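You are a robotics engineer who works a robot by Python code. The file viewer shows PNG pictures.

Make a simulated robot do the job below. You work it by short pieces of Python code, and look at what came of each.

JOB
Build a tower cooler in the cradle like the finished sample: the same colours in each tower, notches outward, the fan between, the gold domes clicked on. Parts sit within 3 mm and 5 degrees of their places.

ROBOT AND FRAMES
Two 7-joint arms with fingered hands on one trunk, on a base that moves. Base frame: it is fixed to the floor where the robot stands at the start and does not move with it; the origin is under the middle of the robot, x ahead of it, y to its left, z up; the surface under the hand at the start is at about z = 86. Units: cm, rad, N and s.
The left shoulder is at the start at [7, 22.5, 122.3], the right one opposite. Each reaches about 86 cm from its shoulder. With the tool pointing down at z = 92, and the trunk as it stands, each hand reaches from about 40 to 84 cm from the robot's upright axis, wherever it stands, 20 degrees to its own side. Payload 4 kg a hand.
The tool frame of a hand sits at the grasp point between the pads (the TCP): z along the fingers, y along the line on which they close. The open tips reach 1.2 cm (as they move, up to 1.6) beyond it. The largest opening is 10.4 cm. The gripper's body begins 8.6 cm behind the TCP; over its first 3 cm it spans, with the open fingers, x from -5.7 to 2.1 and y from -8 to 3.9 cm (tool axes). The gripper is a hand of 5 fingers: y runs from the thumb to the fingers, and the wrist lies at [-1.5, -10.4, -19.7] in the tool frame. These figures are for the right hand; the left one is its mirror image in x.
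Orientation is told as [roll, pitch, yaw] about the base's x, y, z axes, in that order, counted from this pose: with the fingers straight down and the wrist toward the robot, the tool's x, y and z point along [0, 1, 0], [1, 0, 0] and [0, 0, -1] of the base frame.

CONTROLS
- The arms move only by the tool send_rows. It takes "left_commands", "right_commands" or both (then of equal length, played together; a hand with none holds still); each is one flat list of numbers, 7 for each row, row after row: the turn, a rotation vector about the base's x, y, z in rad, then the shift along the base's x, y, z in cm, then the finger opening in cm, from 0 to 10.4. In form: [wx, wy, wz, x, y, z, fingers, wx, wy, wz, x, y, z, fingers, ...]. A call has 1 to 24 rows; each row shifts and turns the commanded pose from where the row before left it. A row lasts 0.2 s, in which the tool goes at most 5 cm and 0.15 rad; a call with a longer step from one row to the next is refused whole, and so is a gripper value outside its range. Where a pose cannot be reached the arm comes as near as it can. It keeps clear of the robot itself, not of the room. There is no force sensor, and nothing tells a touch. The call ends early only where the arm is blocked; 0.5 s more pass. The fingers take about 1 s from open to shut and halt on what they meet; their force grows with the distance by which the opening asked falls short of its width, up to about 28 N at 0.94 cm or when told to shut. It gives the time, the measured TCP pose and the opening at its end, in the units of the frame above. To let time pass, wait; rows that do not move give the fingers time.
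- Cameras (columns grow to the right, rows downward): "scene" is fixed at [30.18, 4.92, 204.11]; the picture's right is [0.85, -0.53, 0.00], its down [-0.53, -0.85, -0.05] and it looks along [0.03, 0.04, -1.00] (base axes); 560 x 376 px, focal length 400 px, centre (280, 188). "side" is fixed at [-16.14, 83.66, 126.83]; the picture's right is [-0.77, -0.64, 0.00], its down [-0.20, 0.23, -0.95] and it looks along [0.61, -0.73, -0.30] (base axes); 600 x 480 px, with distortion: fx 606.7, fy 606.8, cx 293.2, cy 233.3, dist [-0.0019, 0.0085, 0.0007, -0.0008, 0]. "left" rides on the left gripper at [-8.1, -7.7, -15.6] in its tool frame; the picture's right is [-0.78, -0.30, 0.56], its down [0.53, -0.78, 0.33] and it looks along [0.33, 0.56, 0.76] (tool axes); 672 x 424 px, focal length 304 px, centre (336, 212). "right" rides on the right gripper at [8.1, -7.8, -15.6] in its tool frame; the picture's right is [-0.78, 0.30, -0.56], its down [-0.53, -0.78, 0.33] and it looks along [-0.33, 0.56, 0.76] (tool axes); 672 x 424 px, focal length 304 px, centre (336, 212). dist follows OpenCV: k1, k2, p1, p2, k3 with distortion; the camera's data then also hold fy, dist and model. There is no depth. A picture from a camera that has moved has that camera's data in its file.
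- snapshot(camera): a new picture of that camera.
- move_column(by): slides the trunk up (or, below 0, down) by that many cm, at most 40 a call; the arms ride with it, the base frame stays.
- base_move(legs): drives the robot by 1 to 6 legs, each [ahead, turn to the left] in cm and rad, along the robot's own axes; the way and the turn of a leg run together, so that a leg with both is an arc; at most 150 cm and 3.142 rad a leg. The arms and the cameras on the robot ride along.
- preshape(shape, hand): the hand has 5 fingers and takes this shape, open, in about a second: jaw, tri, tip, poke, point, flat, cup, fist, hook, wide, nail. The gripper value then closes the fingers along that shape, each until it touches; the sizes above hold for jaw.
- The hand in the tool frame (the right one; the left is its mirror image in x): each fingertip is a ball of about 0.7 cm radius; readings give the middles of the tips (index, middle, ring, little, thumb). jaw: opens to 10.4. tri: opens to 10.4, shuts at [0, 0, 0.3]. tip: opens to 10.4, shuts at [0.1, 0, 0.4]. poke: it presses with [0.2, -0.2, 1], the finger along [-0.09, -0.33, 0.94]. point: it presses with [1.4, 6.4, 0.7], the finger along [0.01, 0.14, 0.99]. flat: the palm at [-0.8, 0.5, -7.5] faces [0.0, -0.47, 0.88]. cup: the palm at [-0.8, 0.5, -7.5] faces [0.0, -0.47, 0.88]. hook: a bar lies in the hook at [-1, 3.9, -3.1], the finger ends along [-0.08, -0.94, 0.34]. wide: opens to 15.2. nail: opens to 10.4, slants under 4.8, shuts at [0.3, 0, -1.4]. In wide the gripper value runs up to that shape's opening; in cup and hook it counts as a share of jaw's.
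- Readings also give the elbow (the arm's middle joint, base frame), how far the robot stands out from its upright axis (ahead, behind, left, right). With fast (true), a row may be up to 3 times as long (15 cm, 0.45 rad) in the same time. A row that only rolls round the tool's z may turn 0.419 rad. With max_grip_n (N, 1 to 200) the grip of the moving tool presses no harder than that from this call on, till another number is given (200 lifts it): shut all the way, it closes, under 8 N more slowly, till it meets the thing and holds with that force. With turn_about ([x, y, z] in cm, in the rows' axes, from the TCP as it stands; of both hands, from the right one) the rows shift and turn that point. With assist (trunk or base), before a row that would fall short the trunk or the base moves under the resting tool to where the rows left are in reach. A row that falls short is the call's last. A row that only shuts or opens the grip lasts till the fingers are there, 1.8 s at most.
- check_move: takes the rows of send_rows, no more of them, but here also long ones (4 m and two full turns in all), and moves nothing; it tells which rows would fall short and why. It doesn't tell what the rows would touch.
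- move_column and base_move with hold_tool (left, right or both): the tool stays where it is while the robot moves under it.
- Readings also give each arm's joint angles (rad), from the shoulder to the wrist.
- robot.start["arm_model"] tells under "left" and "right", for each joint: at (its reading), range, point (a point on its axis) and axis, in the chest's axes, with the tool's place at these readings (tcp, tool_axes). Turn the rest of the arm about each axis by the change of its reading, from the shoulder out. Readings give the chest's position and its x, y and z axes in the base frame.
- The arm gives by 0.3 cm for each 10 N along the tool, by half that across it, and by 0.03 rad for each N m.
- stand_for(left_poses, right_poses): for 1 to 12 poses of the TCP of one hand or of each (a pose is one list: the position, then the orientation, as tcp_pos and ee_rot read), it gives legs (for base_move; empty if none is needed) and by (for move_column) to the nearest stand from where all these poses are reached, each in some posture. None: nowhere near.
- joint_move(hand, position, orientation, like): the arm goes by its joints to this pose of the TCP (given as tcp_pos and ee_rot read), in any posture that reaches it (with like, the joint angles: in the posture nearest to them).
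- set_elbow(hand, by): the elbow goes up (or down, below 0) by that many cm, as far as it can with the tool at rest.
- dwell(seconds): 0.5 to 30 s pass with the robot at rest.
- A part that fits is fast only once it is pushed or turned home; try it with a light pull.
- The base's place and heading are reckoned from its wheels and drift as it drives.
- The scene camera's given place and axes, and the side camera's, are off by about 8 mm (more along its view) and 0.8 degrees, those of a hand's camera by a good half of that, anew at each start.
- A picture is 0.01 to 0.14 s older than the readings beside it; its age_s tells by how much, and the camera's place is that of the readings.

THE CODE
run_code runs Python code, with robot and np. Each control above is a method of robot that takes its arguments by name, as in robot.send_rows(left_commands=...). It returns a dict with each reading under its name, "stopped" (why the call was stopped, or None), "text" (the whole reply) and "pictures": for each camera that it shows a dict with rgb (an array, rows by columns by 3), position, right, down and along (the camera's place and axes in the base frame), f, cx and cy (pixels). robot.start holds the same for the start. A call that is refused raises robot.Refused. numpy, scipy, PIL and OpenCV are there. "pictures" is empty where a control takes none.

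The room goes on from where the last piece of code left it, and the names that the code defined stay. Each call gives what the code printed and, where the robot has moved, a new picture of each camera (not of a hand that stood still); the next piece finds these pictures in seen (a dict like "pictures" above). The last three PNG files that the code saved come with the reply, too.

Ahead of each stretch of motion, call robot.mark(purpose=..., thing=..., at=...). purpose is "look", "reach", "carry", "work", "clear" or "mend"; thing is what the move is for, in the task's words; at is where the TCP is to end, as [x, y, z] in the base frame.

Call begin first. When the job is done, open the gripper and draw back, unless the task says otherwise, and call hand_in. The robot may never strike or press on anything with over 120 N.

Request:
begin()

```text
The code runs in /workdir/runs/start0.
time: 0.0
left_tcp_pos: [48.71, 20.29, 115.95]
left_ee_rot: [0.0, 0.001, -0.001]
left_gripper_width: 10.37
left_shape: jaw
left_fingertips: [[-0.6, 5.8, 0.29], [1.11, 5.94, 0.48], [2.74, 6.02, 0.02], [4.38, 5.7, -1.96], [0.04, -5.91, 0.27]]
left_joint angles: [1.21, 0.74, -0.625, 2.149, 1.028, -2.011, 0.939]
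left_elbow: [31.18, 44.06, 115.13]
right_tcp_pos: [57.55, -26.22, 110.39]
right_ee_rot: [-0.001, 0.0, 0.0]
right_gripper_width: 10.35
right_shape: jaw
right_fingertips: [[0.49, 5.83, 0.34], [-1.1, 5.88, 0.44], [-2.79, 5.94, 0.0], [-4.32, 5.69, -1.83], [0.09, -5.87, 0.19]]
right_joint angles: [0.871, 0.394, -0.159, 1.873, 0.463, -2.005, 0.284]
right_elbow: [31.69, -34.87, 104.17]
trunk travel left (down, up): [-71.8, 22.2]
robot x, y, heading: [0.04, -0.31, 0.001]
stands out: [65.2, 27.0, 51.7, 41.8]
chest position: [-0.05, 0.09, 122.29]
chest axes: [[1.0, 0.0, -0.0002], [0.0, 1.0, 0.0], [0.0002, 0.0, 1.0]]
at 0 s; pictures: scene, right, left, side
```

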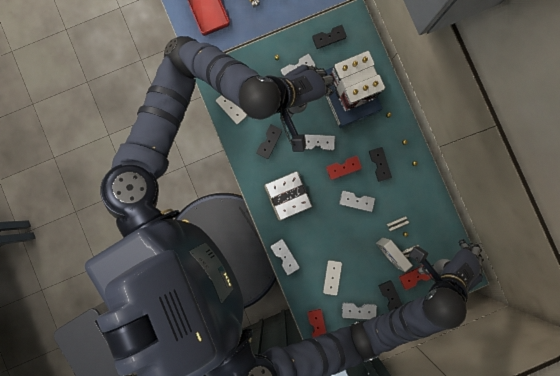

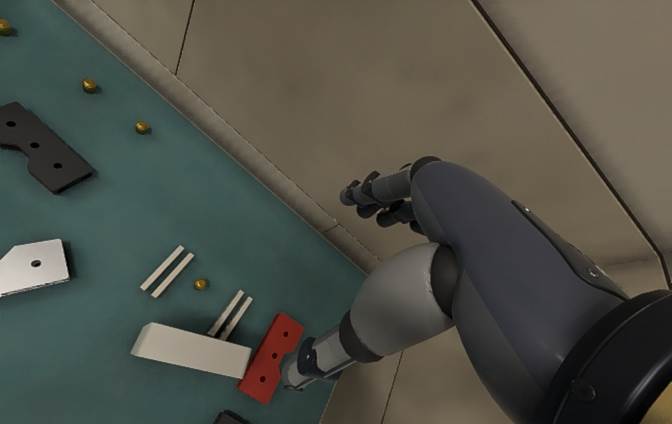

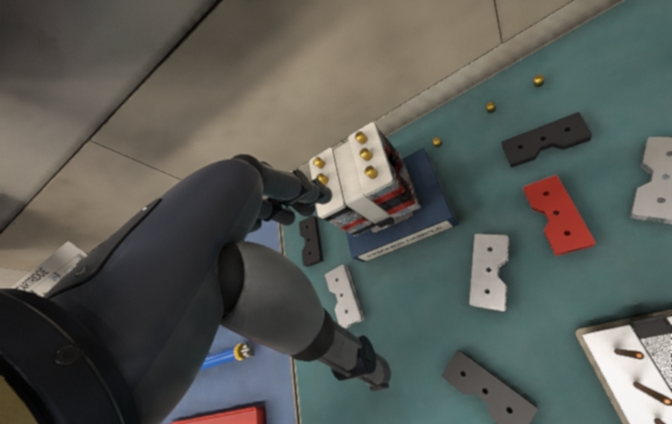

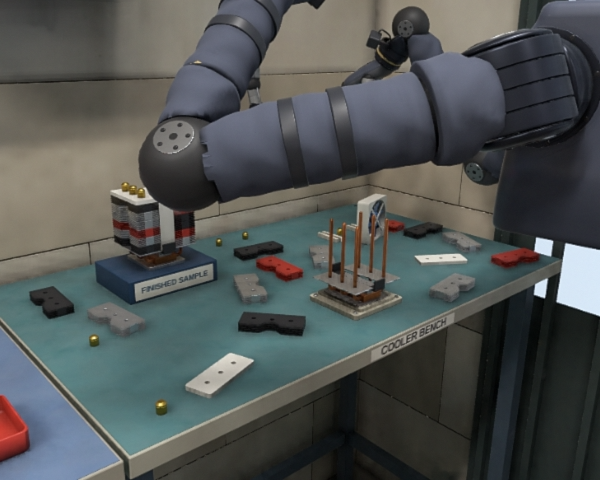

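```python
import cv2, numpy as np
from PIL import Image
S=robot.start
print(S.keys())
P0=S['pictures']
for k,p in P0.items():
    print(k,{a:(b if a!='rgb' else b.shape) for a,b in p.items()})
def crop(p,box,sc,name,interp=cv2.INTER_CUBIC):
    im=p['rgb'] if isinstance(p,dict) else p
    x0,y0,x1,y1=box
    c=cv2.resize(np.ascontiguousarray(im[y0:y1,x0:x1]),None,fx=sc,fy=sc,interpolation=interp)
    Image.fromarray(c).save(name)
crop(P0['scene'],(190,0,500,376),4,'a.png')
crop(P0['side'],(80,160,260,320),7,'b.png')
crop(P0['side'],(280,170,560,340),5,'c.png')
print(S['arm_model'])
```

```text
dict_keys(['stopped', 'text', 'time', 'left_tcp_pos', 'left_ee_rot', 'left_gripper_width', 'left_shape', 'left_fingertips', 'left_joint angles', 'left_elbow', 'right_tcp_pos', 'right_ee_rot', 'right_gripper_width', 'right_shape', 'right_fingertips', 'right_joint angles', 'right_elbow', 'trunk travel left (down, up)', 'robot x, y, heading', 'stands out', 'chest position', 'chest axes', 'pictures', 'arm_model'])
scene {'position': array([ 30.18,   4.92, 204.11]), 'right': array([ 0.8463, -0.5326,  0.    ]), 'down': array([-0.532 , -0.8453, -0.0504]), 'along': array([ 0.0269,  0.0427, -0.9987]), 'f': 399.5, 'cx': 280.0, 'cy': 188.0, 'age_s': 0.055, 'rgb': (376, 560, 3)}
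right {'position': array([ 49.8 , -18.09, 125.81]), 'right': array([ 0.2963, -0.7759,  0.5569]), 'down': array([-0.7769, -0.535 , -0.332 ]), 'along': array([ 0.5555, -0.3343, -0.7613]), 'f': 304.4, 'cx': 336.0, 'cy': 212.0, 'age_s': 0.027, 'rgb': (424, 672, 3)}
left {'position': array([ 41.  ,  12.27, 131.69]), 'right': array([-0.2958, -0.7762, -0.5569]), 'down': array([-0.778 ,  0.534 , -0.3311]), 'along': array([ 0.5543,  0.3353, -0.7618]), 'f': 304.4, 'cx': 336.0, 'cy': 212.0, 'age_s': 0.022, 'rgb': (424, 672, 3)}
side {'position': array([-16.14,  83.66, 126.83]), 'right': array([-0.766 , -0.6428,  0.    ]), 'down': array([-0.1953,  0.2327, -0.9527]), 'along': array([ 0.6124, -0.7298, -0.3038]), 'f': 606.7, 'cx': 293.2, 'cy': 233.3, 'fy': 606.8, 'dist': array([-0.0019,  0.0085,  0.0007, -0.0008,  0.    ]), 'model': 'radial', 'age_s': 0.038, 'rgb': (480, 600, 3)}
{'left': {'at': [1.21021, 0.74072, -0.62518, 2.14867, 1.0287, -2.0101, 0.93951], 'range': [[-1.15192, 2.96706], [-0.40143, 2.56563], [-2.56563, 2.56563], [0.03491, 2.51327], [-2.86234, 2.86234], [-2.00713, 2.00713], [-3.00197, 3.00197]], 'point': [[6.98, 15.5, 0.01], [6.98, 22.5, 0.01], [13.81, 29.18, -2.57], [31.08, 43.9, -7.34], [34.65, 37.31, -0.54], [38.27, 21.92, 13.39], [41.58, 21.92, 9.0]], 'axis': [[0.0, -1.0, 0.0], [0.3526, 0.0, 0.9358], [-0.6906, -0.6748, 0.2602], [0.3056, -0.5984, -0.7406], [-0.1717, 0.7305, -0.661], [-0.6446, -0.5907, -0.4853], [-0.6012, -0.0004, 0.7991]], 'slides': [False, False, False, False, False, False, False], 'tcp': [48.7, 20.42, -6.34], 'tool_axes': [[-0.0007, 1.0, -0.0001], [1.0, 0.0007, -0.0007], [-0.0007, -0.0001, -1.0]]}, 'right': {'at': [0.87162, 0.39444, -0.15952, 1.87204, 0.46338, -2.00556, 0.28379], 'range': [[-1.15192, 2.96706], [-0.40143, 2.56563], [-2.56563, 2.56563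], [0.03491, 2.51327], [-2.86234, 2.86234], [-2.00713, 2.00713], [-3.00197, 3.00197]], 'point': [[6.98, -15.5, 0.01], [6.98, -22.5, 0.01], [13.97, -26.31, -5.87], [31.66, -34.89, -18.16], [37.8, -33.02, -10.33], [47.11, -27.66, 7.81], [50.42, -27.66, 3.41]], 'axis': [[0.0, -1.0, 0.0], [-0.6434, 0.0, -0.7655], [0.7068, -0.3842, -0.594], [-0.1883, -0.9115, 0.3656], [0.4416, 0.254, 0.8605], [0.2237, -0.96, 0.1685], [0.602, 0.0001, -0.7985]], 'slides': [False, False, False, False, False, False, False], 'tcp': [57.56, -26.16, -11.92], 'tool_axes': [[0.0, 1.0, 0.0001], [1.0, 0.0, 0.0003], [0.0003, 0.0001, -1.0]]}}
at 0 s; pictures: a.png, b.png, c.png
```

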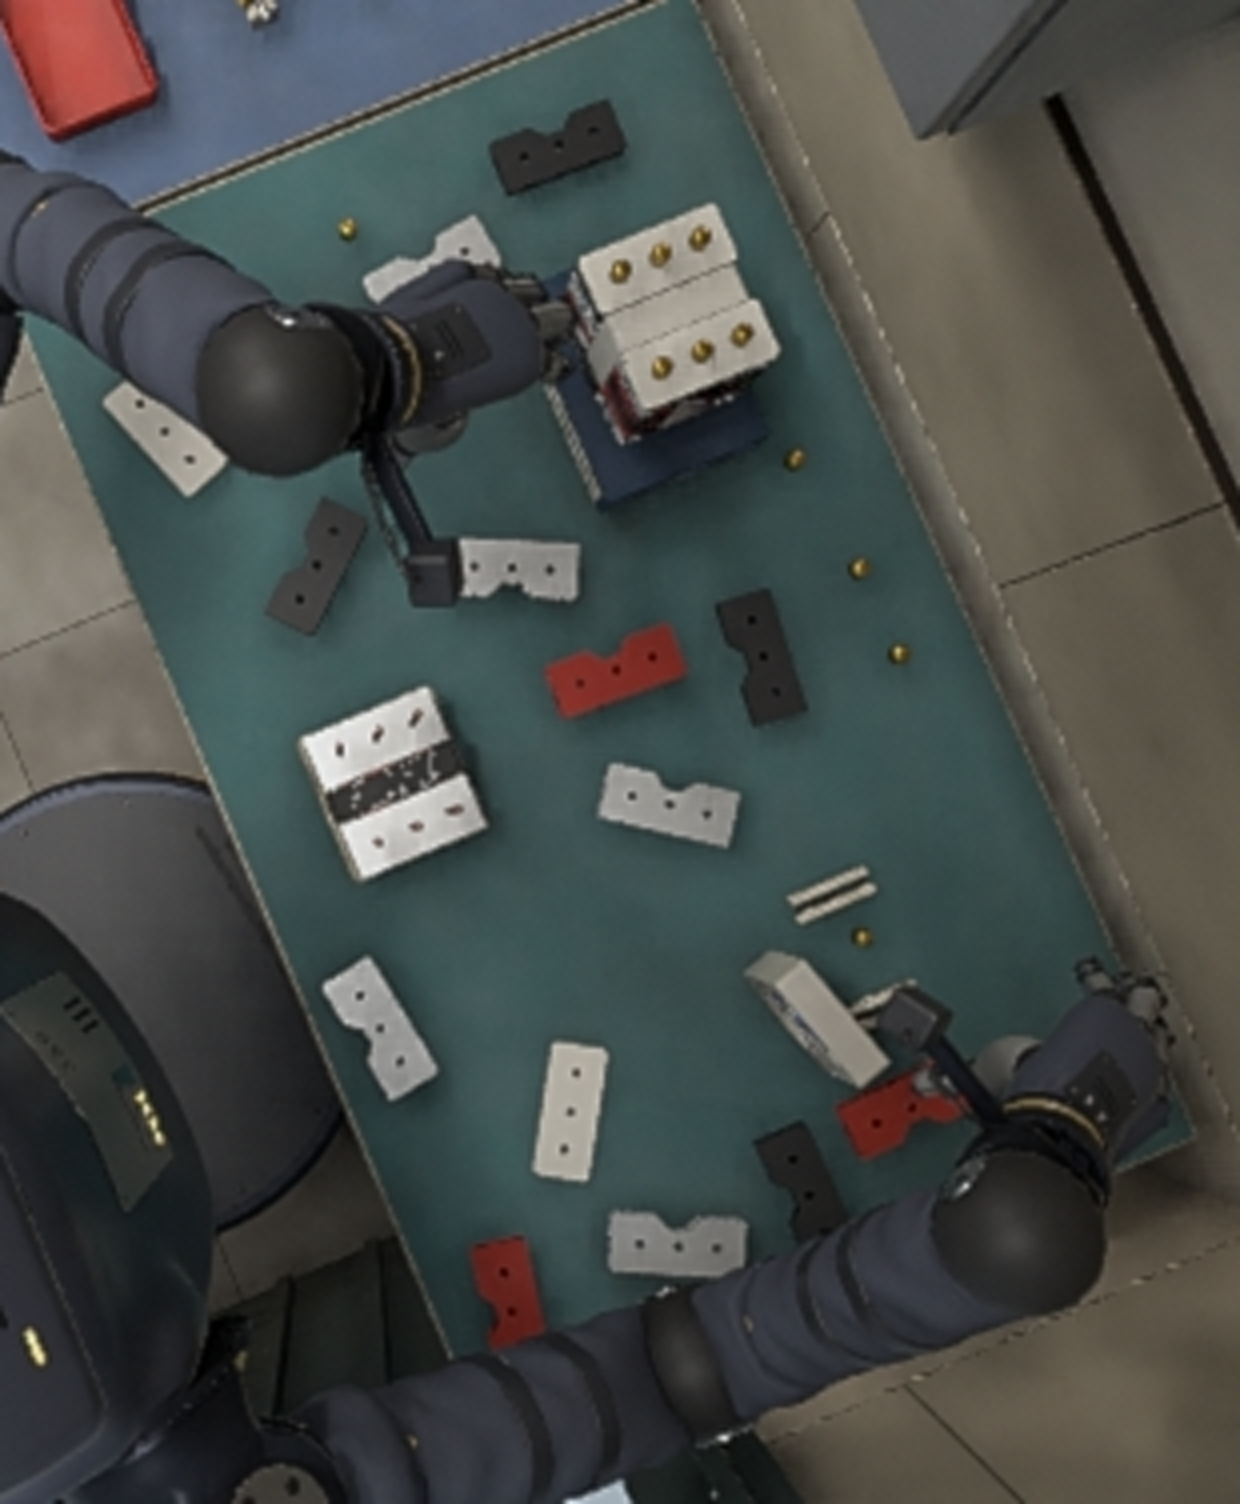

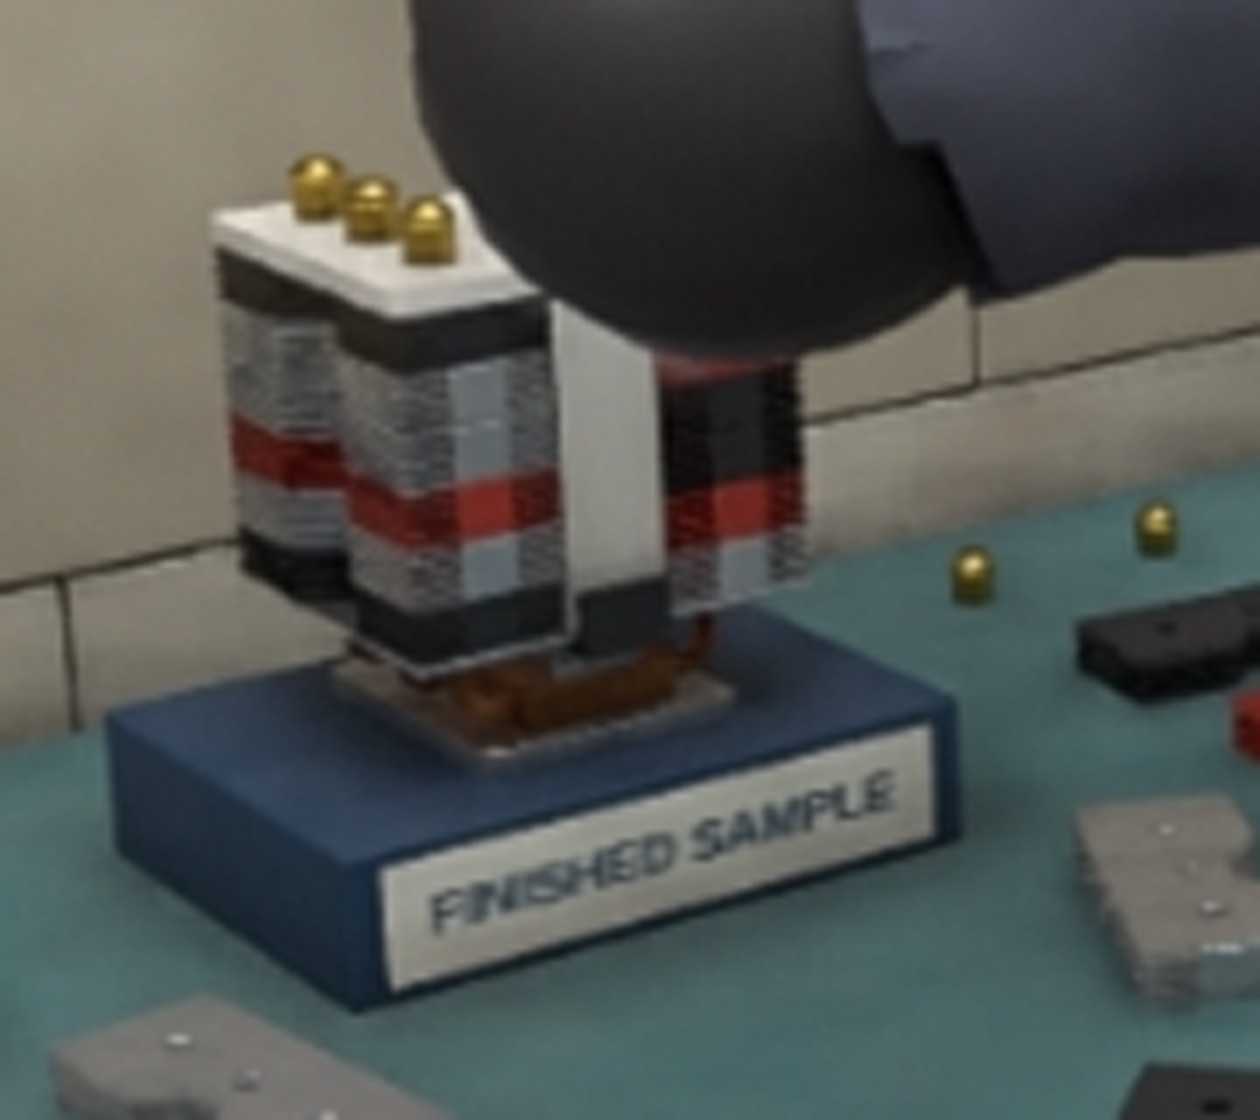

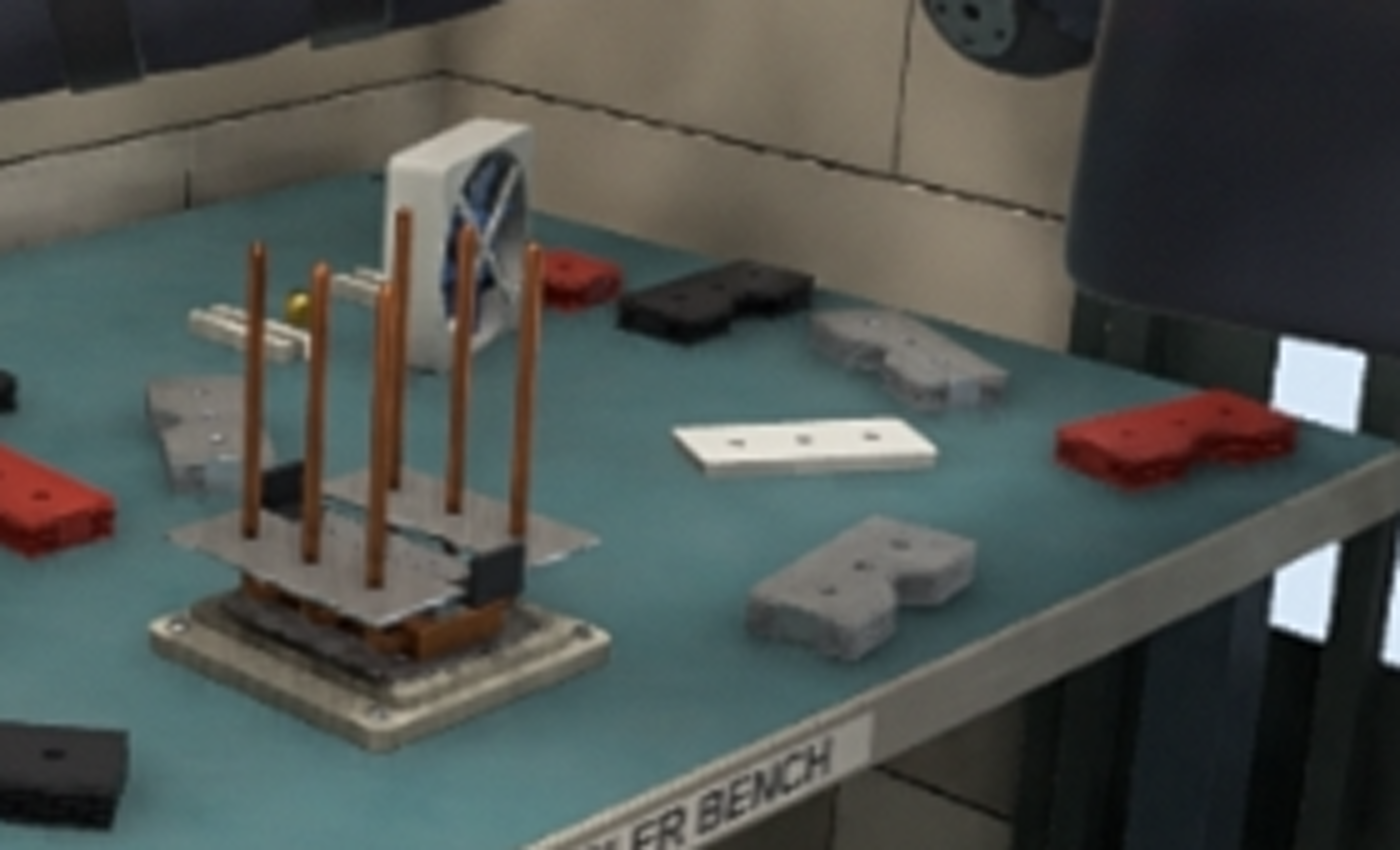

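```python
crop(P0['left'],(290,100,470,280),7,'a.png')
crop(P0['right'],(100,220,330,424),6,'b.png')
crop(P0['side'],(0,260,320,440),4,'c.png')
```

```text
at 0 s; pictures: a.png, b.png, c.png
```

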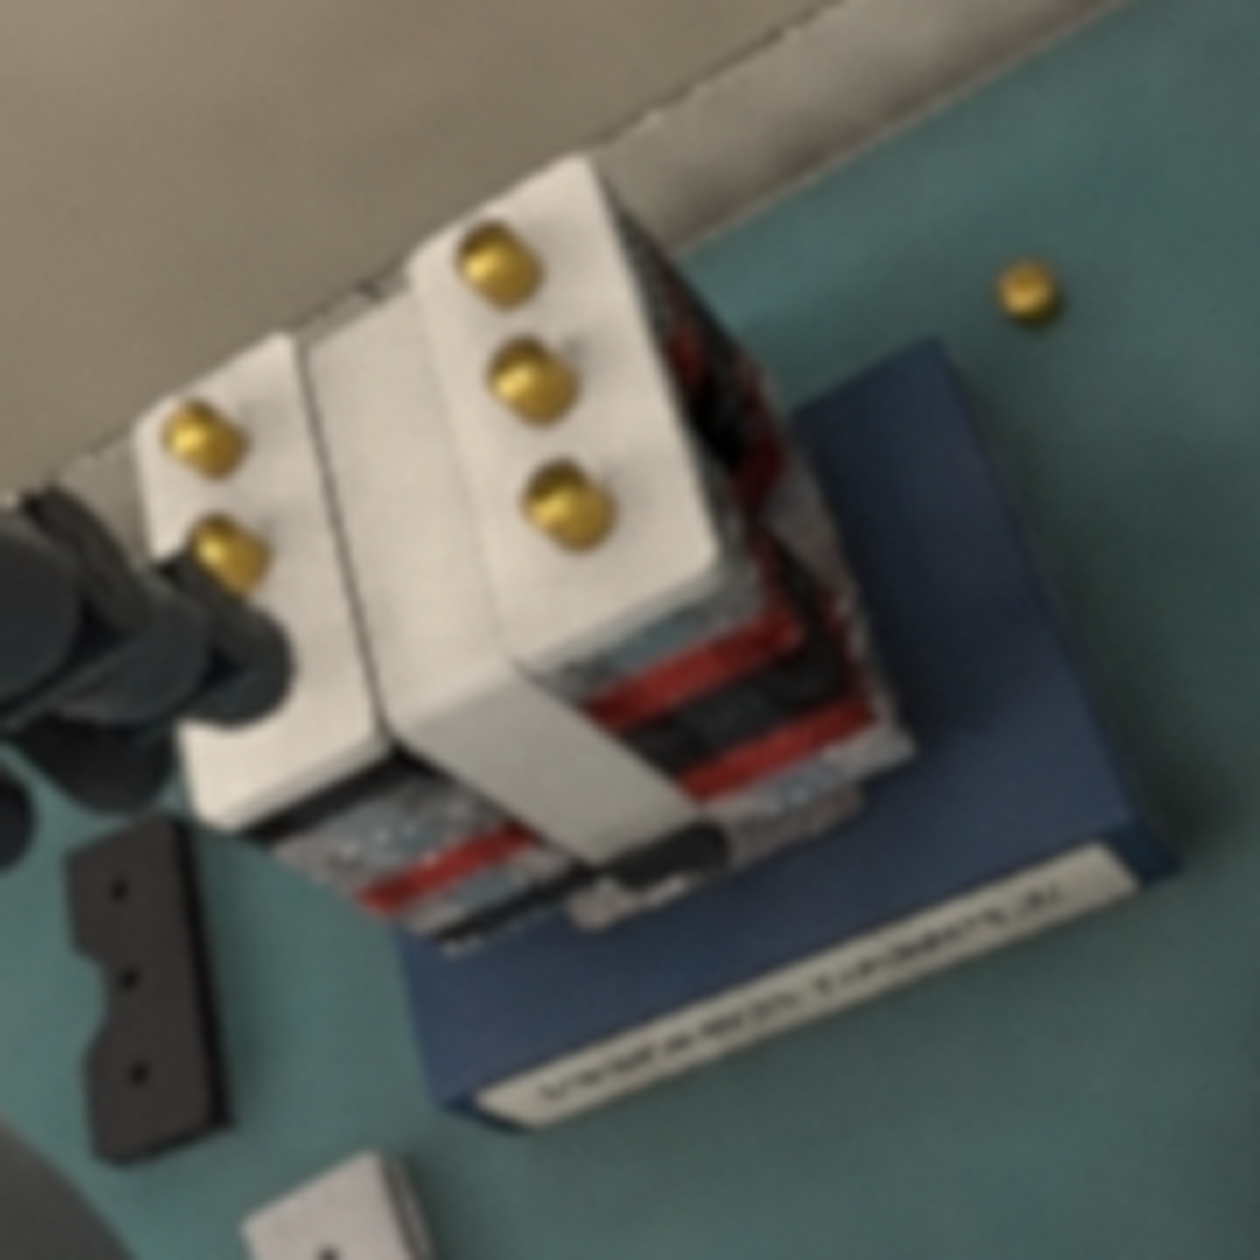

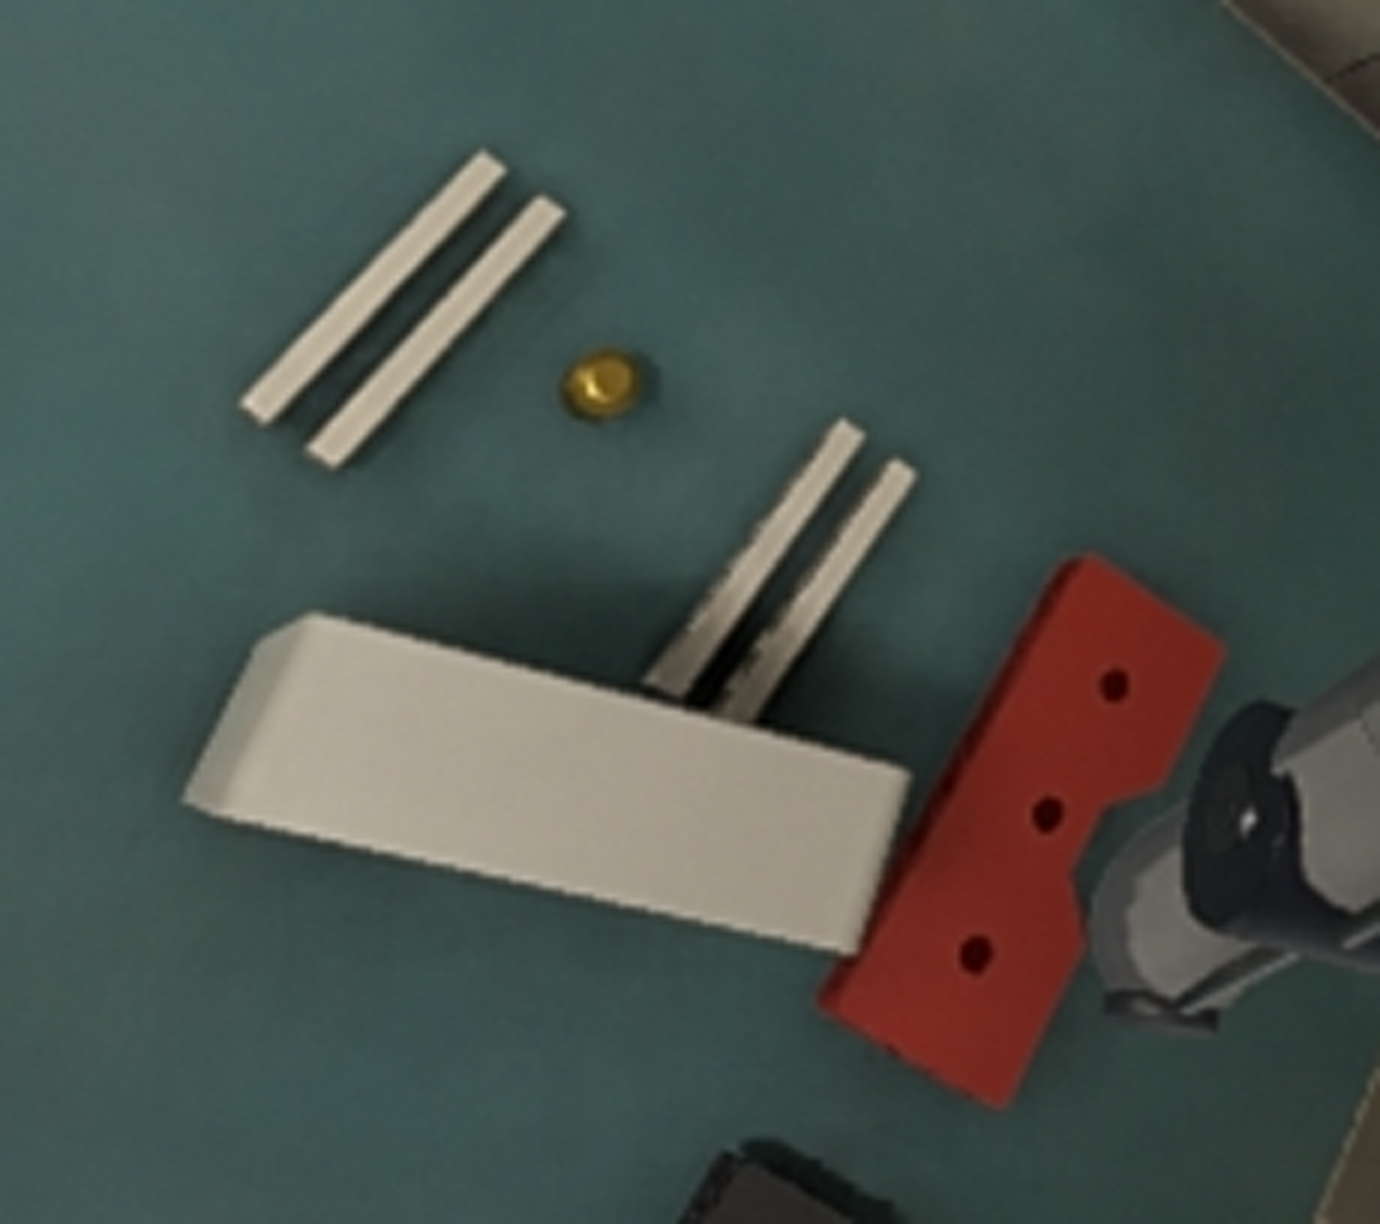

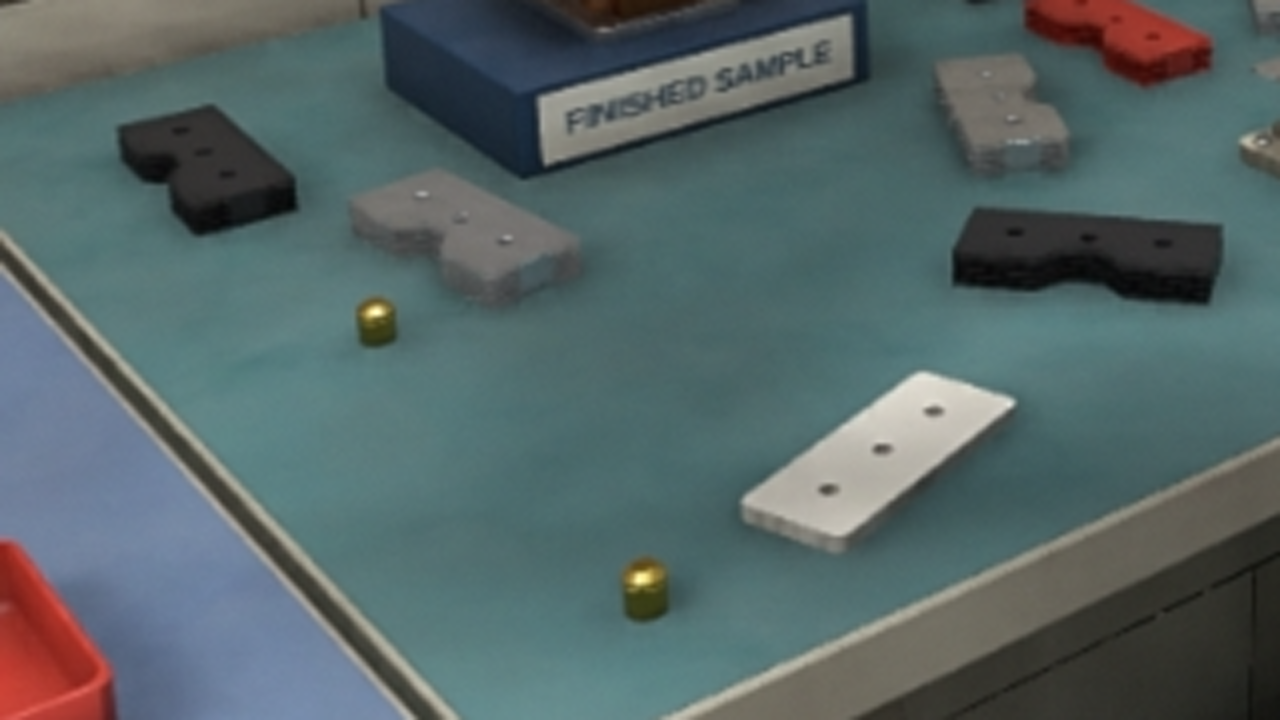

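```python
from scipy.spatial.transform import Rotation as Rot
from scipy.optimize import least_squares
np.set_printoptions(precision=3,suppress=True,linewidth=160)
def camR(p):
    M=np.array([p['right'],p['down'],p['along']]).T
    u,s,vt=np.linalg.svd(M); return u@vt
def proj(p,X):
    X=np.atleast_2d(X); c=(X-p['position'])@camR(p)
    x=c[:,0]/c[:,2]; y=c[:,1]/c[:,2]
    if 'dist' in p:
        k1,k2,p1,p2,k3=p['dist']; r2=x*x+y*y; k=1+k1*r2+k2*r2*r2
        x,y=x*k+2*p1*x*y+p2*(r2+2*x*x), y*k+p1*(r2+2*y*y)+2*p2*x*y
    return np.c_[p['f']*x+p['cx'],p.get('fy',p['f'])*y+p['cy']]
def ray(p,uv):
    d=camR(p)@np.array([(uv[0]-p['cx'])/p['f'],(uv[1]-p['cy'])/p.get('fy',p['f']),1]); return d/np.linalg.norm(d)
def onz(p,uv,z):
    d=ray(p,uv); return p['position']+d*(z-p['position'][2])/d[2]
def tri(obs):
    A=np.zeros((3,3));b=np.zeros(3)
    for p,uv in obs:
        d=ray(p,uv);M=np.eye(3)-np.outer(d,d);A+=M;b+=M@p['position']
    X=np.linalg.solve(A,b); return X,[np.round(proj(p,X)[0]-uv,1) for p,uv in obs]
sc=P0['scene'];sd=P0['side']
def S4(u,v): return np.array([190+u/4,v/4])
H={'K1':[(523,156),(558,143),(593,130)],'K2':[(299,599),(316,565),(333,531)],'K3':[(751,620),(763,656),(776,692)],'K4':[(793,1159),(808,1195)],
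'G1':[(465,251)],'G2':[(474,566),(512,568),(550,570)],'G3':[(632,796),(669,804),(707,813)],'G4':[(360,995),(380,1028),(400,1061)],'G5':[(640,1244),(678,1246),(717,1247)],
'R1':[(580,683),(616,670),(652,657)],'R2':[(877,1123),(912,1107)],'R3':[(504,1273),(512,1311)],
'W1':[(140,404),(165,431),(189,459)],'W2':[(576,1073),(570,1111),(564,1149)]}
for k,v in H.items():
    X=np.array([onz(sc,S4(*q),87.8 if k[0]!='W' else 86.6) for q in v]); d=X[-1]-X[0]
    print(k,X[:,:2].round(1).tolist(),np.degrees(np.arctan2(d[1],d[0])).round(1),np.linalg.norm(d).round(2))
for q in [(347,228),(795,458),(860,567),(898,653),(862,937)]: print('dome',onz(sc,S4(*q),87))
print('dome',onz(sd,(161.3,407.5),86.8))
for q in [(130,210),(690,0),(1195,1140),(450,1350)]: print('table',onz(sc,S4(*q),86))
C5=lambda u,v:np.array([280+u/5,170+v/5])
for a,b in [((420,712),(258,243)),((381,728),(321,263)),((341,743),(387,283)),((462,808),(404,209)),((421,825),(468,227)),((381,842),(533,244))]:
    print(tri([(sc,S4(*a)),(sd,C5(*b))]))
print(tri([(sc,S4(616,670)),(sd,(1114/4,260+19/4)),(P0['left'],(556,212))]))
print(tri([(sc,S4(316,565)),(sd,(1088/4,260+238/4)),(P0['left'],(485,391))]))
crop(sc,(255,165,320,228),18,'a.png')
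crop(sd,(300,200,410,325),11,'b.png')
crop(P0['left'],(430,100,672,424),4,'c.png')
```

```text
K1 [[67.2, 41.0], [69.9, 40.4], [72.6, 39.8]] -11.5 5.57
K2 [[35.5, 21.8], [37.9, 23.2], [40.3, 24.7]] 31.5 5.6
K3 [[62.7, 2.8], [62.0, 0.1], [61.4, -2.6]] -103.8 5.57
K4 [[44.1, -31.5], [43.6, -34.2]] -100.0 2.76
G1 [[59.7, 37.2]] 0.0 0.0
G2 [[47.7, 17.0], [49.9, 15.4], [52.2, 13.8]] -35.2 5.58
G3 [[48.4, -3.4], [50.3, -5.3], [52.3, -7.3]] -45.0 5.58
G4 [[23.9, -5.0], [23.9, -7.8], [23.9, -10.5]] -90.8 5.54
G5 [[31.5, -30.7], [33.7, -32.3], [36.0, -33.9]] -34.4 5.53
R1 [[49.6, 5.6], [52.3, 5.0], [55.1, 4.4]] -12.3 5.61
R2 [[50.6, -32.6], [53.3, -33.0]] -8.0 2.79
R3 [[22.1, -27.3], [21.2, -29.8]] -110.4 2.74
W1 [[33.3, 40.6], [33.8, 37.9], [34.2, 35.2]] -80.6 5.53
W2 [[34.2, -18.3], [32.3, -20.4], [30.5, -22.4]] -131.6 5.55
dome [53.362 43.573 87.   ]
dome [72.213 11.216 87.   ]
dome [71.848  1.839 87.   ]
dome [70.734 -4.994 87.   ]
dome [ 57.128 -21.019  87.   ]
dome [33.984 47.379 86.8  ]
table [40.466 53.774 86.   ]
table [84.933 44.951 86.   ]
table [ 69.896 -46.587  86.   ]
table [ 15.726 -30.322  86.   ]
(array([ 37.858,   9.611, 100.072]), [array([ 0.3, -0.7]), array([1.3, 0.1])])
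(array([ 35.133,  10.07 , 100.052]), [array([ 0.3, -0.7]), array([1.2, 0.1])])
(array([ 32.372,  10.606, 100.085]), [array([ 0.2, -0.5]), array([1. , 0.1])])
(array([36.862,  2.866, 99.916]), [array([ 0.4, -0.8]), array([1.4, 0.1])])
(array([34.031,  3.364, 99.935]), [array([ 0.4, -0.9]), array([1.6, 0.1])])
(array([31.271,  3.833, 99.992]), [array([ 0.5, -1. ]), array([1.9, 0.1])])
(array([53.294,  4.527, 87.347]), [array([ 3.4, -0.2]), array([ 2.2, -1. ]), array([-3.2,  7.9])])
(array([38.715, 22.767, 87.122]), [array([3.3, 0.2]), array([1.8, 1. ]), array([-3.2,  7.1])])
at 0 s; pictures: a.png, b.png, c.png
```

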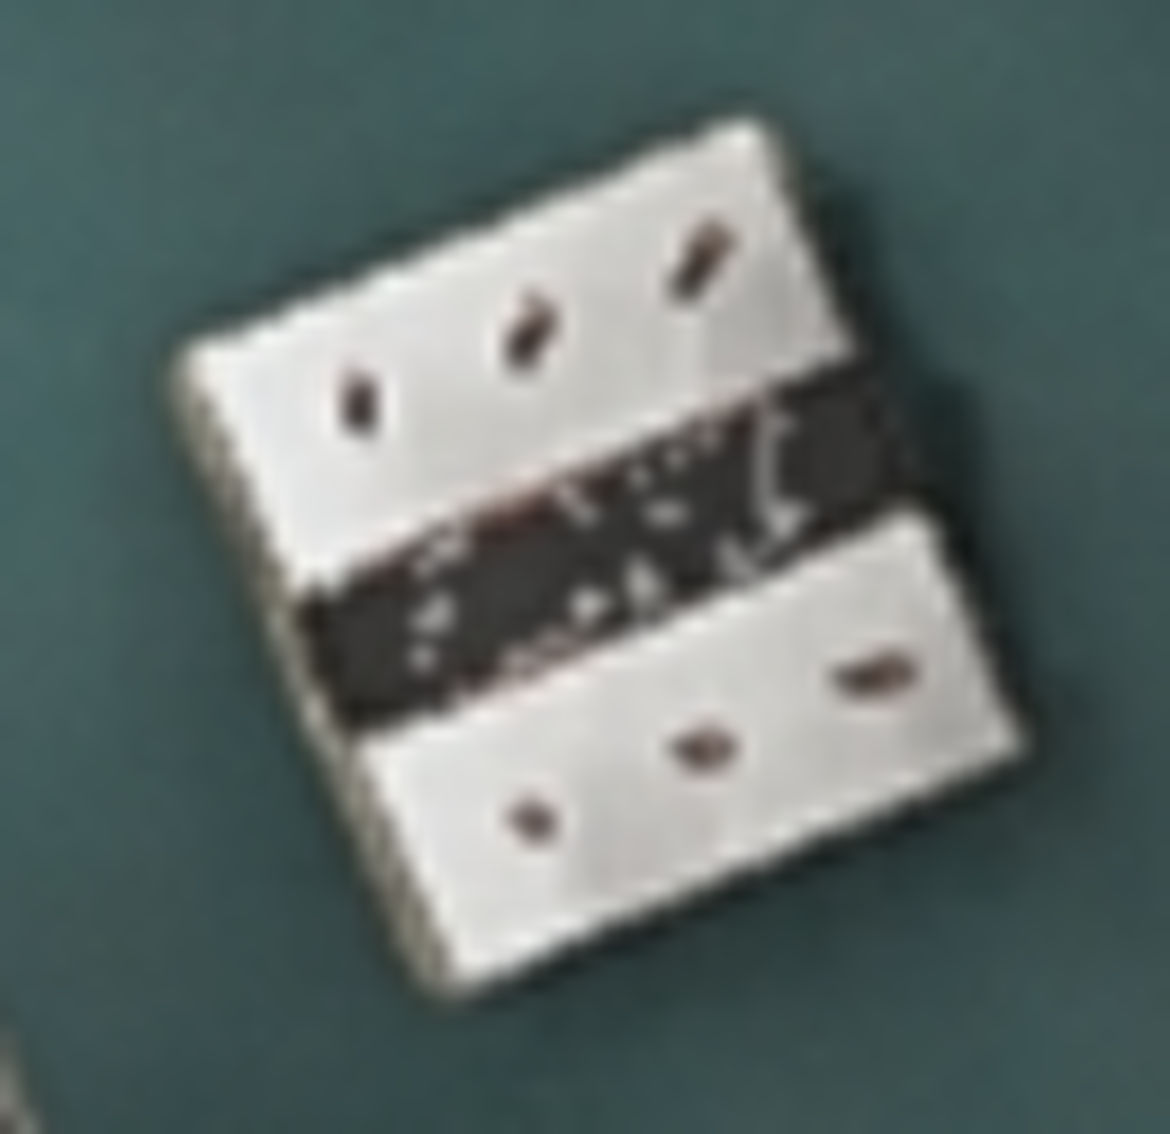

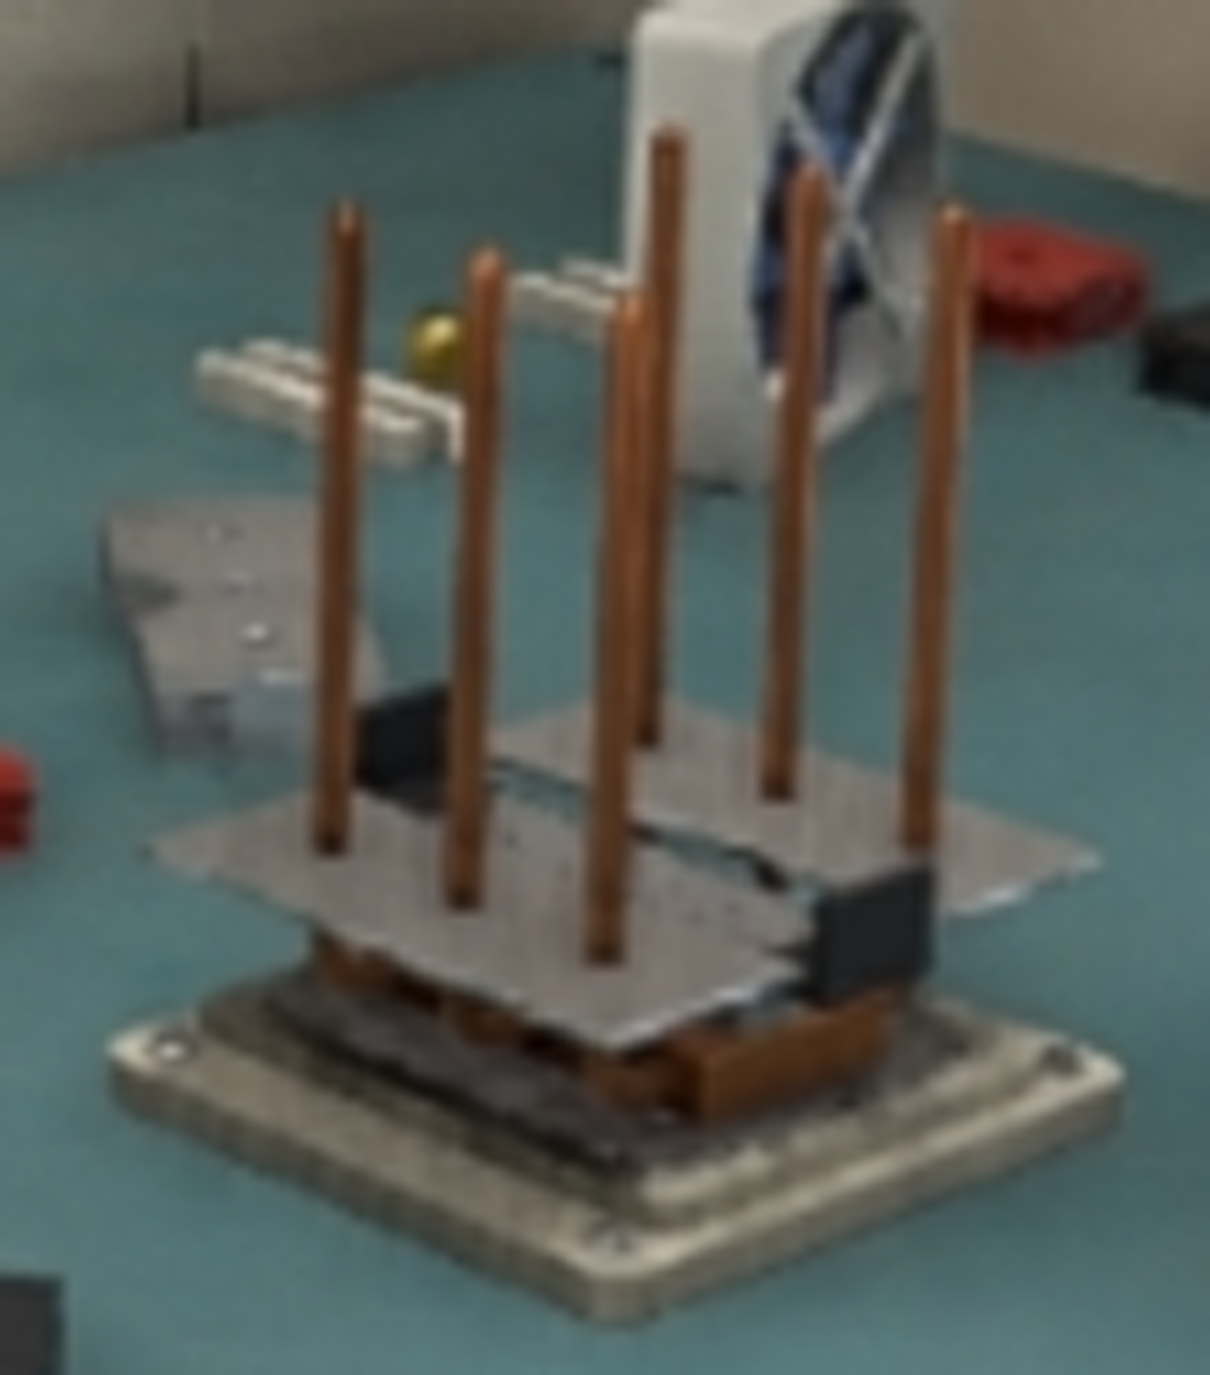

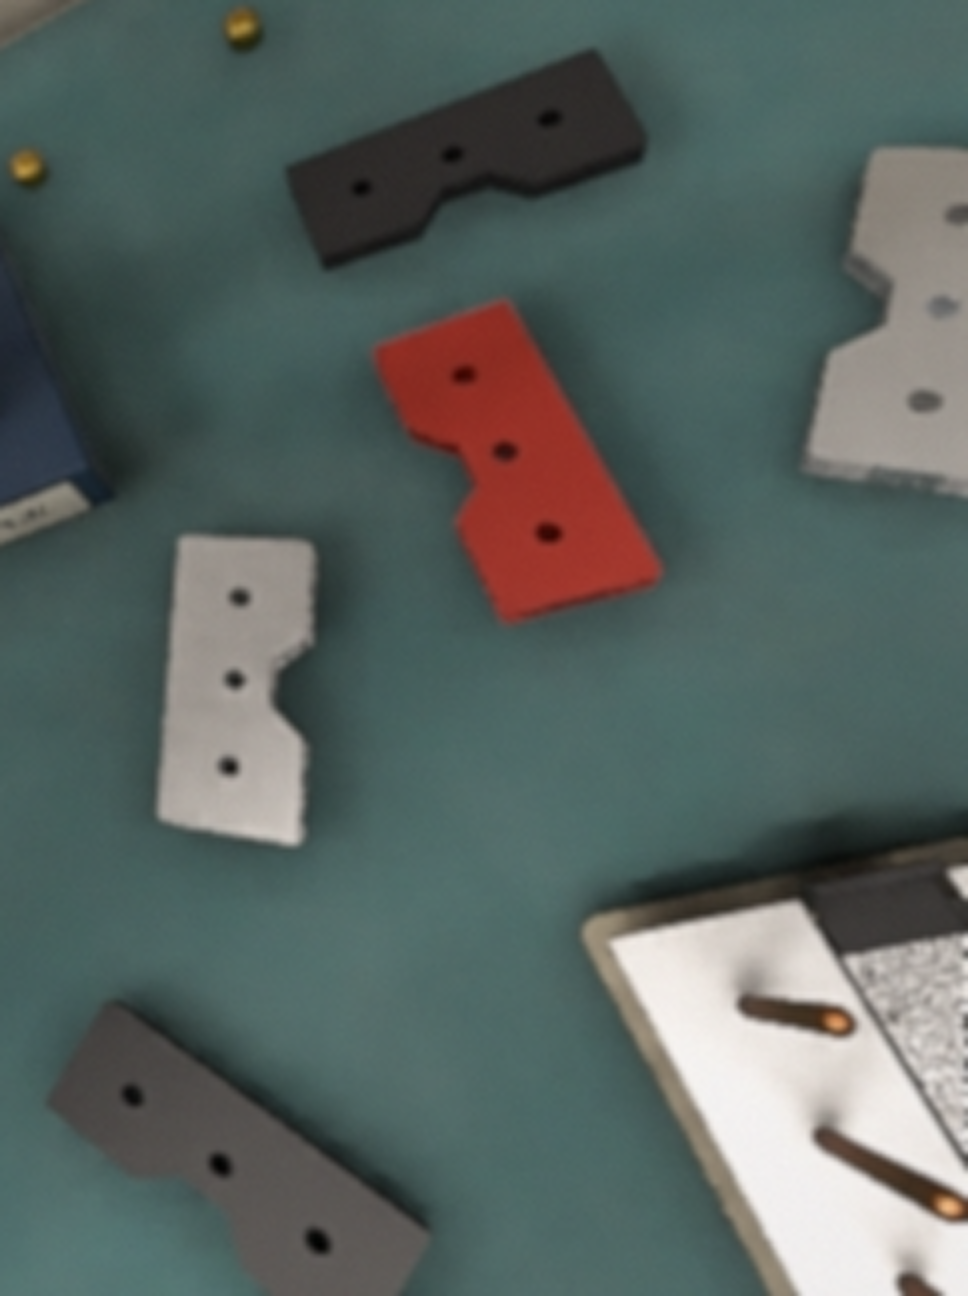

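```python
import pickle,json,time
def gray(p): return p['rgb'].astype(float).mean(2)
def blob(p,uv,r=4,sign=-1,ch=None,it=3):
    g=gray(p) if ch is None else ch
    u,v=uv
    for _ in range(it):
        R=int(np.ceil(r*1.5))+1; x0,y0=int(round(u)),int(round(v))
        ys,xs=np.mgrid[max(0,y0-R):min(g.shape[0],y0+R+1),max(0,x0-R):min(g.shape[1],x0+R+1)]
        pa=g[ys,xs]; d=np.hypot(xs-u,ys-v)
        bg=np.median(pa[(d>r)&(d<=r*1.5)])
        w=np.clip(sign*(pa-bg),0,None)*(d<=r); w=np.clip(w-0.2*w.max(),0,None)
        u,v=(w*xs).sum()/w.sum(),(w*ys).sum()/w.sum()
    return np.array([u,v])+0.5   # continuous coords (pixel centre = i+0.5)
def bl(p,uv,r=4,**k): return blob(p,np.array(uv)-0.5,r,**k)
L0=P0['left'];R0=P0['right']
OBS=[] # (picture key, point name, uv)
PICS={'sc0':dict(sc,cam='scene'),'sd0':dict(sd,cam='side'),'L0':dict(L0,cam='left'),'R0':dict(R0,cam='right')}
for k,v in H.items():
    for i,q in enumerate(v):
        OBS.append(('sc0',k+'abc'[i if k!='G1' else 2],bl(sc,S4(*q),2.2)))
L4=lambda u,v:np.array([430+u/4,100+v/4]); L7=lambda u,v:np.array([290+u/7,100+v/7])
for n,q in dict(K3a=L4(362,187),K3b=L4(453,154),K3c=L4(549,118),R1a=L4(548,532),R1b=L4(504,451),R1c=L4(463,374),G2a=L4(229,766),G2b=L4(235,679),G2c=L4(240,596),
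   K2a=L4(318,1241),K2b=L4(220,1165),K2c=L4(133,1095),G3a=L4(924,401),G3b=L4(942,305),K1a=L7(138,1074),K1b=L7(128,979),K1c=L7(120,890)).items():
    OBS.append(('L0',n,bl(L0,q,4.5 if n[:2]!='K1' else 3)))
R6=lambda u,v:np.array([100+u/6,220+v/6])
for n,q in dict(R2a=R6(975,955),R2b=R6(1047,815),R2c=R6(1114,686),K3a=(11,124),K3b=(35,145),K3c=(57,166),G3c=(36,263)).items():
    OBS.append(('R0',n,bl(R0,q,5.5)))
D4=lambda u,v:np.array([u/4,260+v/4])
for n,q in dict(K1a=D4(227,174),K1b=D4(205,152),K1c=D4(181,130),K2a=D4(1163,243),K2b=D4(1088,238),K2c=D4(1015,232),W1a=D4(828,489),W1b=D4(882,449),W1c=D4(933,411),R1a=D4(1153,37),
    W2a=C5(737,442),W2b=C5(803,439),W2c=C5(871,437),G4a=C5(828,590),G4b=C5(862,566),G4c=C5(900,545)).items():
    OBS.append(('sd0',n,bl(sd,q,2.8)))
for n,q in dict(G1a=D4(505,239),G1c=D4(422,194),G2a=D4(1014,119),G2c=D4(987,74)).items(): OBS.append(('sd0',n,q))
B11=lambda u,v:np.array([300+u/11,200+v/11])
for n,q in dict(PLc=(349,203),PLb=(488,250),PLa=(629,294),PRc=(668,128),PRb=(811,166),PRa=(955,204)).items(): OBS.append(('sd0',n,B11(*q)))
A18=lambda u,v:np.array([255+u/18,165+v/18])
for n,q in dict(PLc=(720,232),PLb=(541,305),PLa=(362,380),PRc=(903,670),PRb=(722,745),PRa=(540,818)).items(): OBS.append(('sc0',n,A18(*q)))
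OBS+= [('L0','PLc',L4(836,1022)),('L0','PLb',L4(948,1207))]
def adj(p,d):
    R=camR(p); q=dict(p); R2=R@Rot.from_rotvec(d[:3]).as_matrix()
    q['position']=p['position']+R@d[3:]; q['right'],q['down'],q['along']=R2.T; return q
names=sorted({n for _,n,_ in OBS})
cams=['scene','side','left','right']
def zk(n): return 0 if n[0] in 'KGR' else 1 if n[0]=='W' else 2
X0=[]
for n in names:
    k,_,uv=[o for o in OBS if o[1]==n][0]; X0.append(onz(PICS[k],uv,[87.4,86.5,100][zk(n)])[:2])
def unpack(x): return {c:x[6*i:6*i+6] for i,c in enumerate(cams)},x[24:27],x[27:].reshape(-1,2)
def res(x):
    D,z,XY=unpack(x); r=[]
    Q={k:adj(p,D[p['cam']]) for k,p in PICS.items()}
    for k,n,uv in OBS:
        r+=list((proj(Q[k],np.r_[XY[names.index(n)],z[zk(n)]])[0]-uv)/(0.2 if n[0]!='P' else 0.5))
    for c in cams:
        s=1 if c in('scene','side') else .55
        r+=list(D[c][:3]/(0.009*s))+list(D[c][3:]/(np.array([.5,.5,.9])*s))
    return np.array(r)
o=least_squares(res,np.r_[np.zeros(24),87.4,86.5,100,np.ravel(X0)])
D,z,XY=unpack(o.x);print(D,z,np.sqrt(np.mean(o.fun**2)))
PT={n:np.r_[XY[i],z[zk(n)]] for i,n in enumerate(names)}
for n in names:print(n,PT[n],end='; ')
for i,(k,n,uv) in enumerate(OBS):
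    if np.abs(o.fun[2*i:2*i+2]).max()>2: print(k,n,o.fun[2*i:2*i+2])
print([np.linalg.norm(PT[k+'a']-PT[k+'c']).round(3) for k in ['K1','K2','K3','G2','G3','G4','R1','R2','W1','W2','PL','PR']])
```

```text
{'scene': array([ 0.001,  0.011, -0.002,  0.31 ,  0.462,  0.075]), 'side': array([ 0.002,  0.003, -0.008, -0.072, -0.064, -0.034]), 'left': array([-0.002,  0.001,  0.001, -0.041,  0.183,  0.197]), 'right': array([-0.   ,  0.002,  0.   ,  0.061, -0.086, -0.07 ])} [ 87.202  86.408 100.019] 0.49309142803373107
G1a [55.424 36.453 87.202]; G1c [61.008 36.272 87.202]; G2a [48.9   15.959 87.202]; G2b [51.207 14.385 87.202]; G2c [53.485 12.815 87.202]; G3a [49.696 -4.47  87.202]; G3b [51.681 -6.466 87.202]; G3c [53.627 -8.524 87.202]; G4a [25.009 -6.192 87.202]; G4b [25.113 -8.953 87.202]; G4c [ 25.023 -11.748  87.202]; G5a [ 32.724 -32.033  87.202]; G5b [ 34.983 -33.682  87.202]; G5c [ 37.265 -35.247  87.202]; K1a [68.509 40.117 87.202]; K1b [71.266 39.558 87.202]; K1c [73.998 39.042 87.202]; K2a [36.716 20.72  87.202]; K2b [39.112 22.196 87.202]; K2c [41.511 23.652 87.202]; K3a [64.15   1.777 87.202]; K3b [63.414 -0.94  87.202]; K3c [62.687 -3.654 87.202]; K4a [ 45.367 -32.851  87.202]; K4b [ 44.979 -35.642  87.202]; PLa [ 33.135   9.421 100.019]; PLb [ 35.853   8.954 100.019]; PLc [ 38.62    8.501 100.019]; PRa [ 32.01    2.677 100.019]; PRb [ 34.78    2.202 100.019]; PRc [ 37.597   1.762 100.019]; R1a [50.946  4.532 87.202]; R1b [53.702  3.936 87.202]; R1c [56.465  3.348 87.202]; R2a [ 51.948 -33.976  87.202]; R2b [ 54.72  -34.337  87.202]; R2c [ 57.514 -34.688  87.202]; R3a [ 23.344 -28.489  87.202]; R3b [ 22.316 -31.147  87.202]; W1a [34.404 39.547 86.408]; W1b [34.882 36.801 86.408]; W1c [35.345 34.024 86.408]; W2a [ 35.432 -19.408  86.408]; W2b [ 33.62  -21.563  86.408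]; W2c [ 31.743 -23.59   86.408]; sd0 G1c [0.448 2.471]
sd0 G2a [-0.8    2.997]
[np.float64(5.593), np.float64(5.62), np.float64(5.625), np.float64(5.56), np.float64(5.646), np.float64(5.556), np.float64(5.645), np.float64(5.611), np.float64(5.603), np.float64(5.576), np.float64(5.562), np.float64(5.662)]
at 0 s; pictures: none, as the robot has not moved
```

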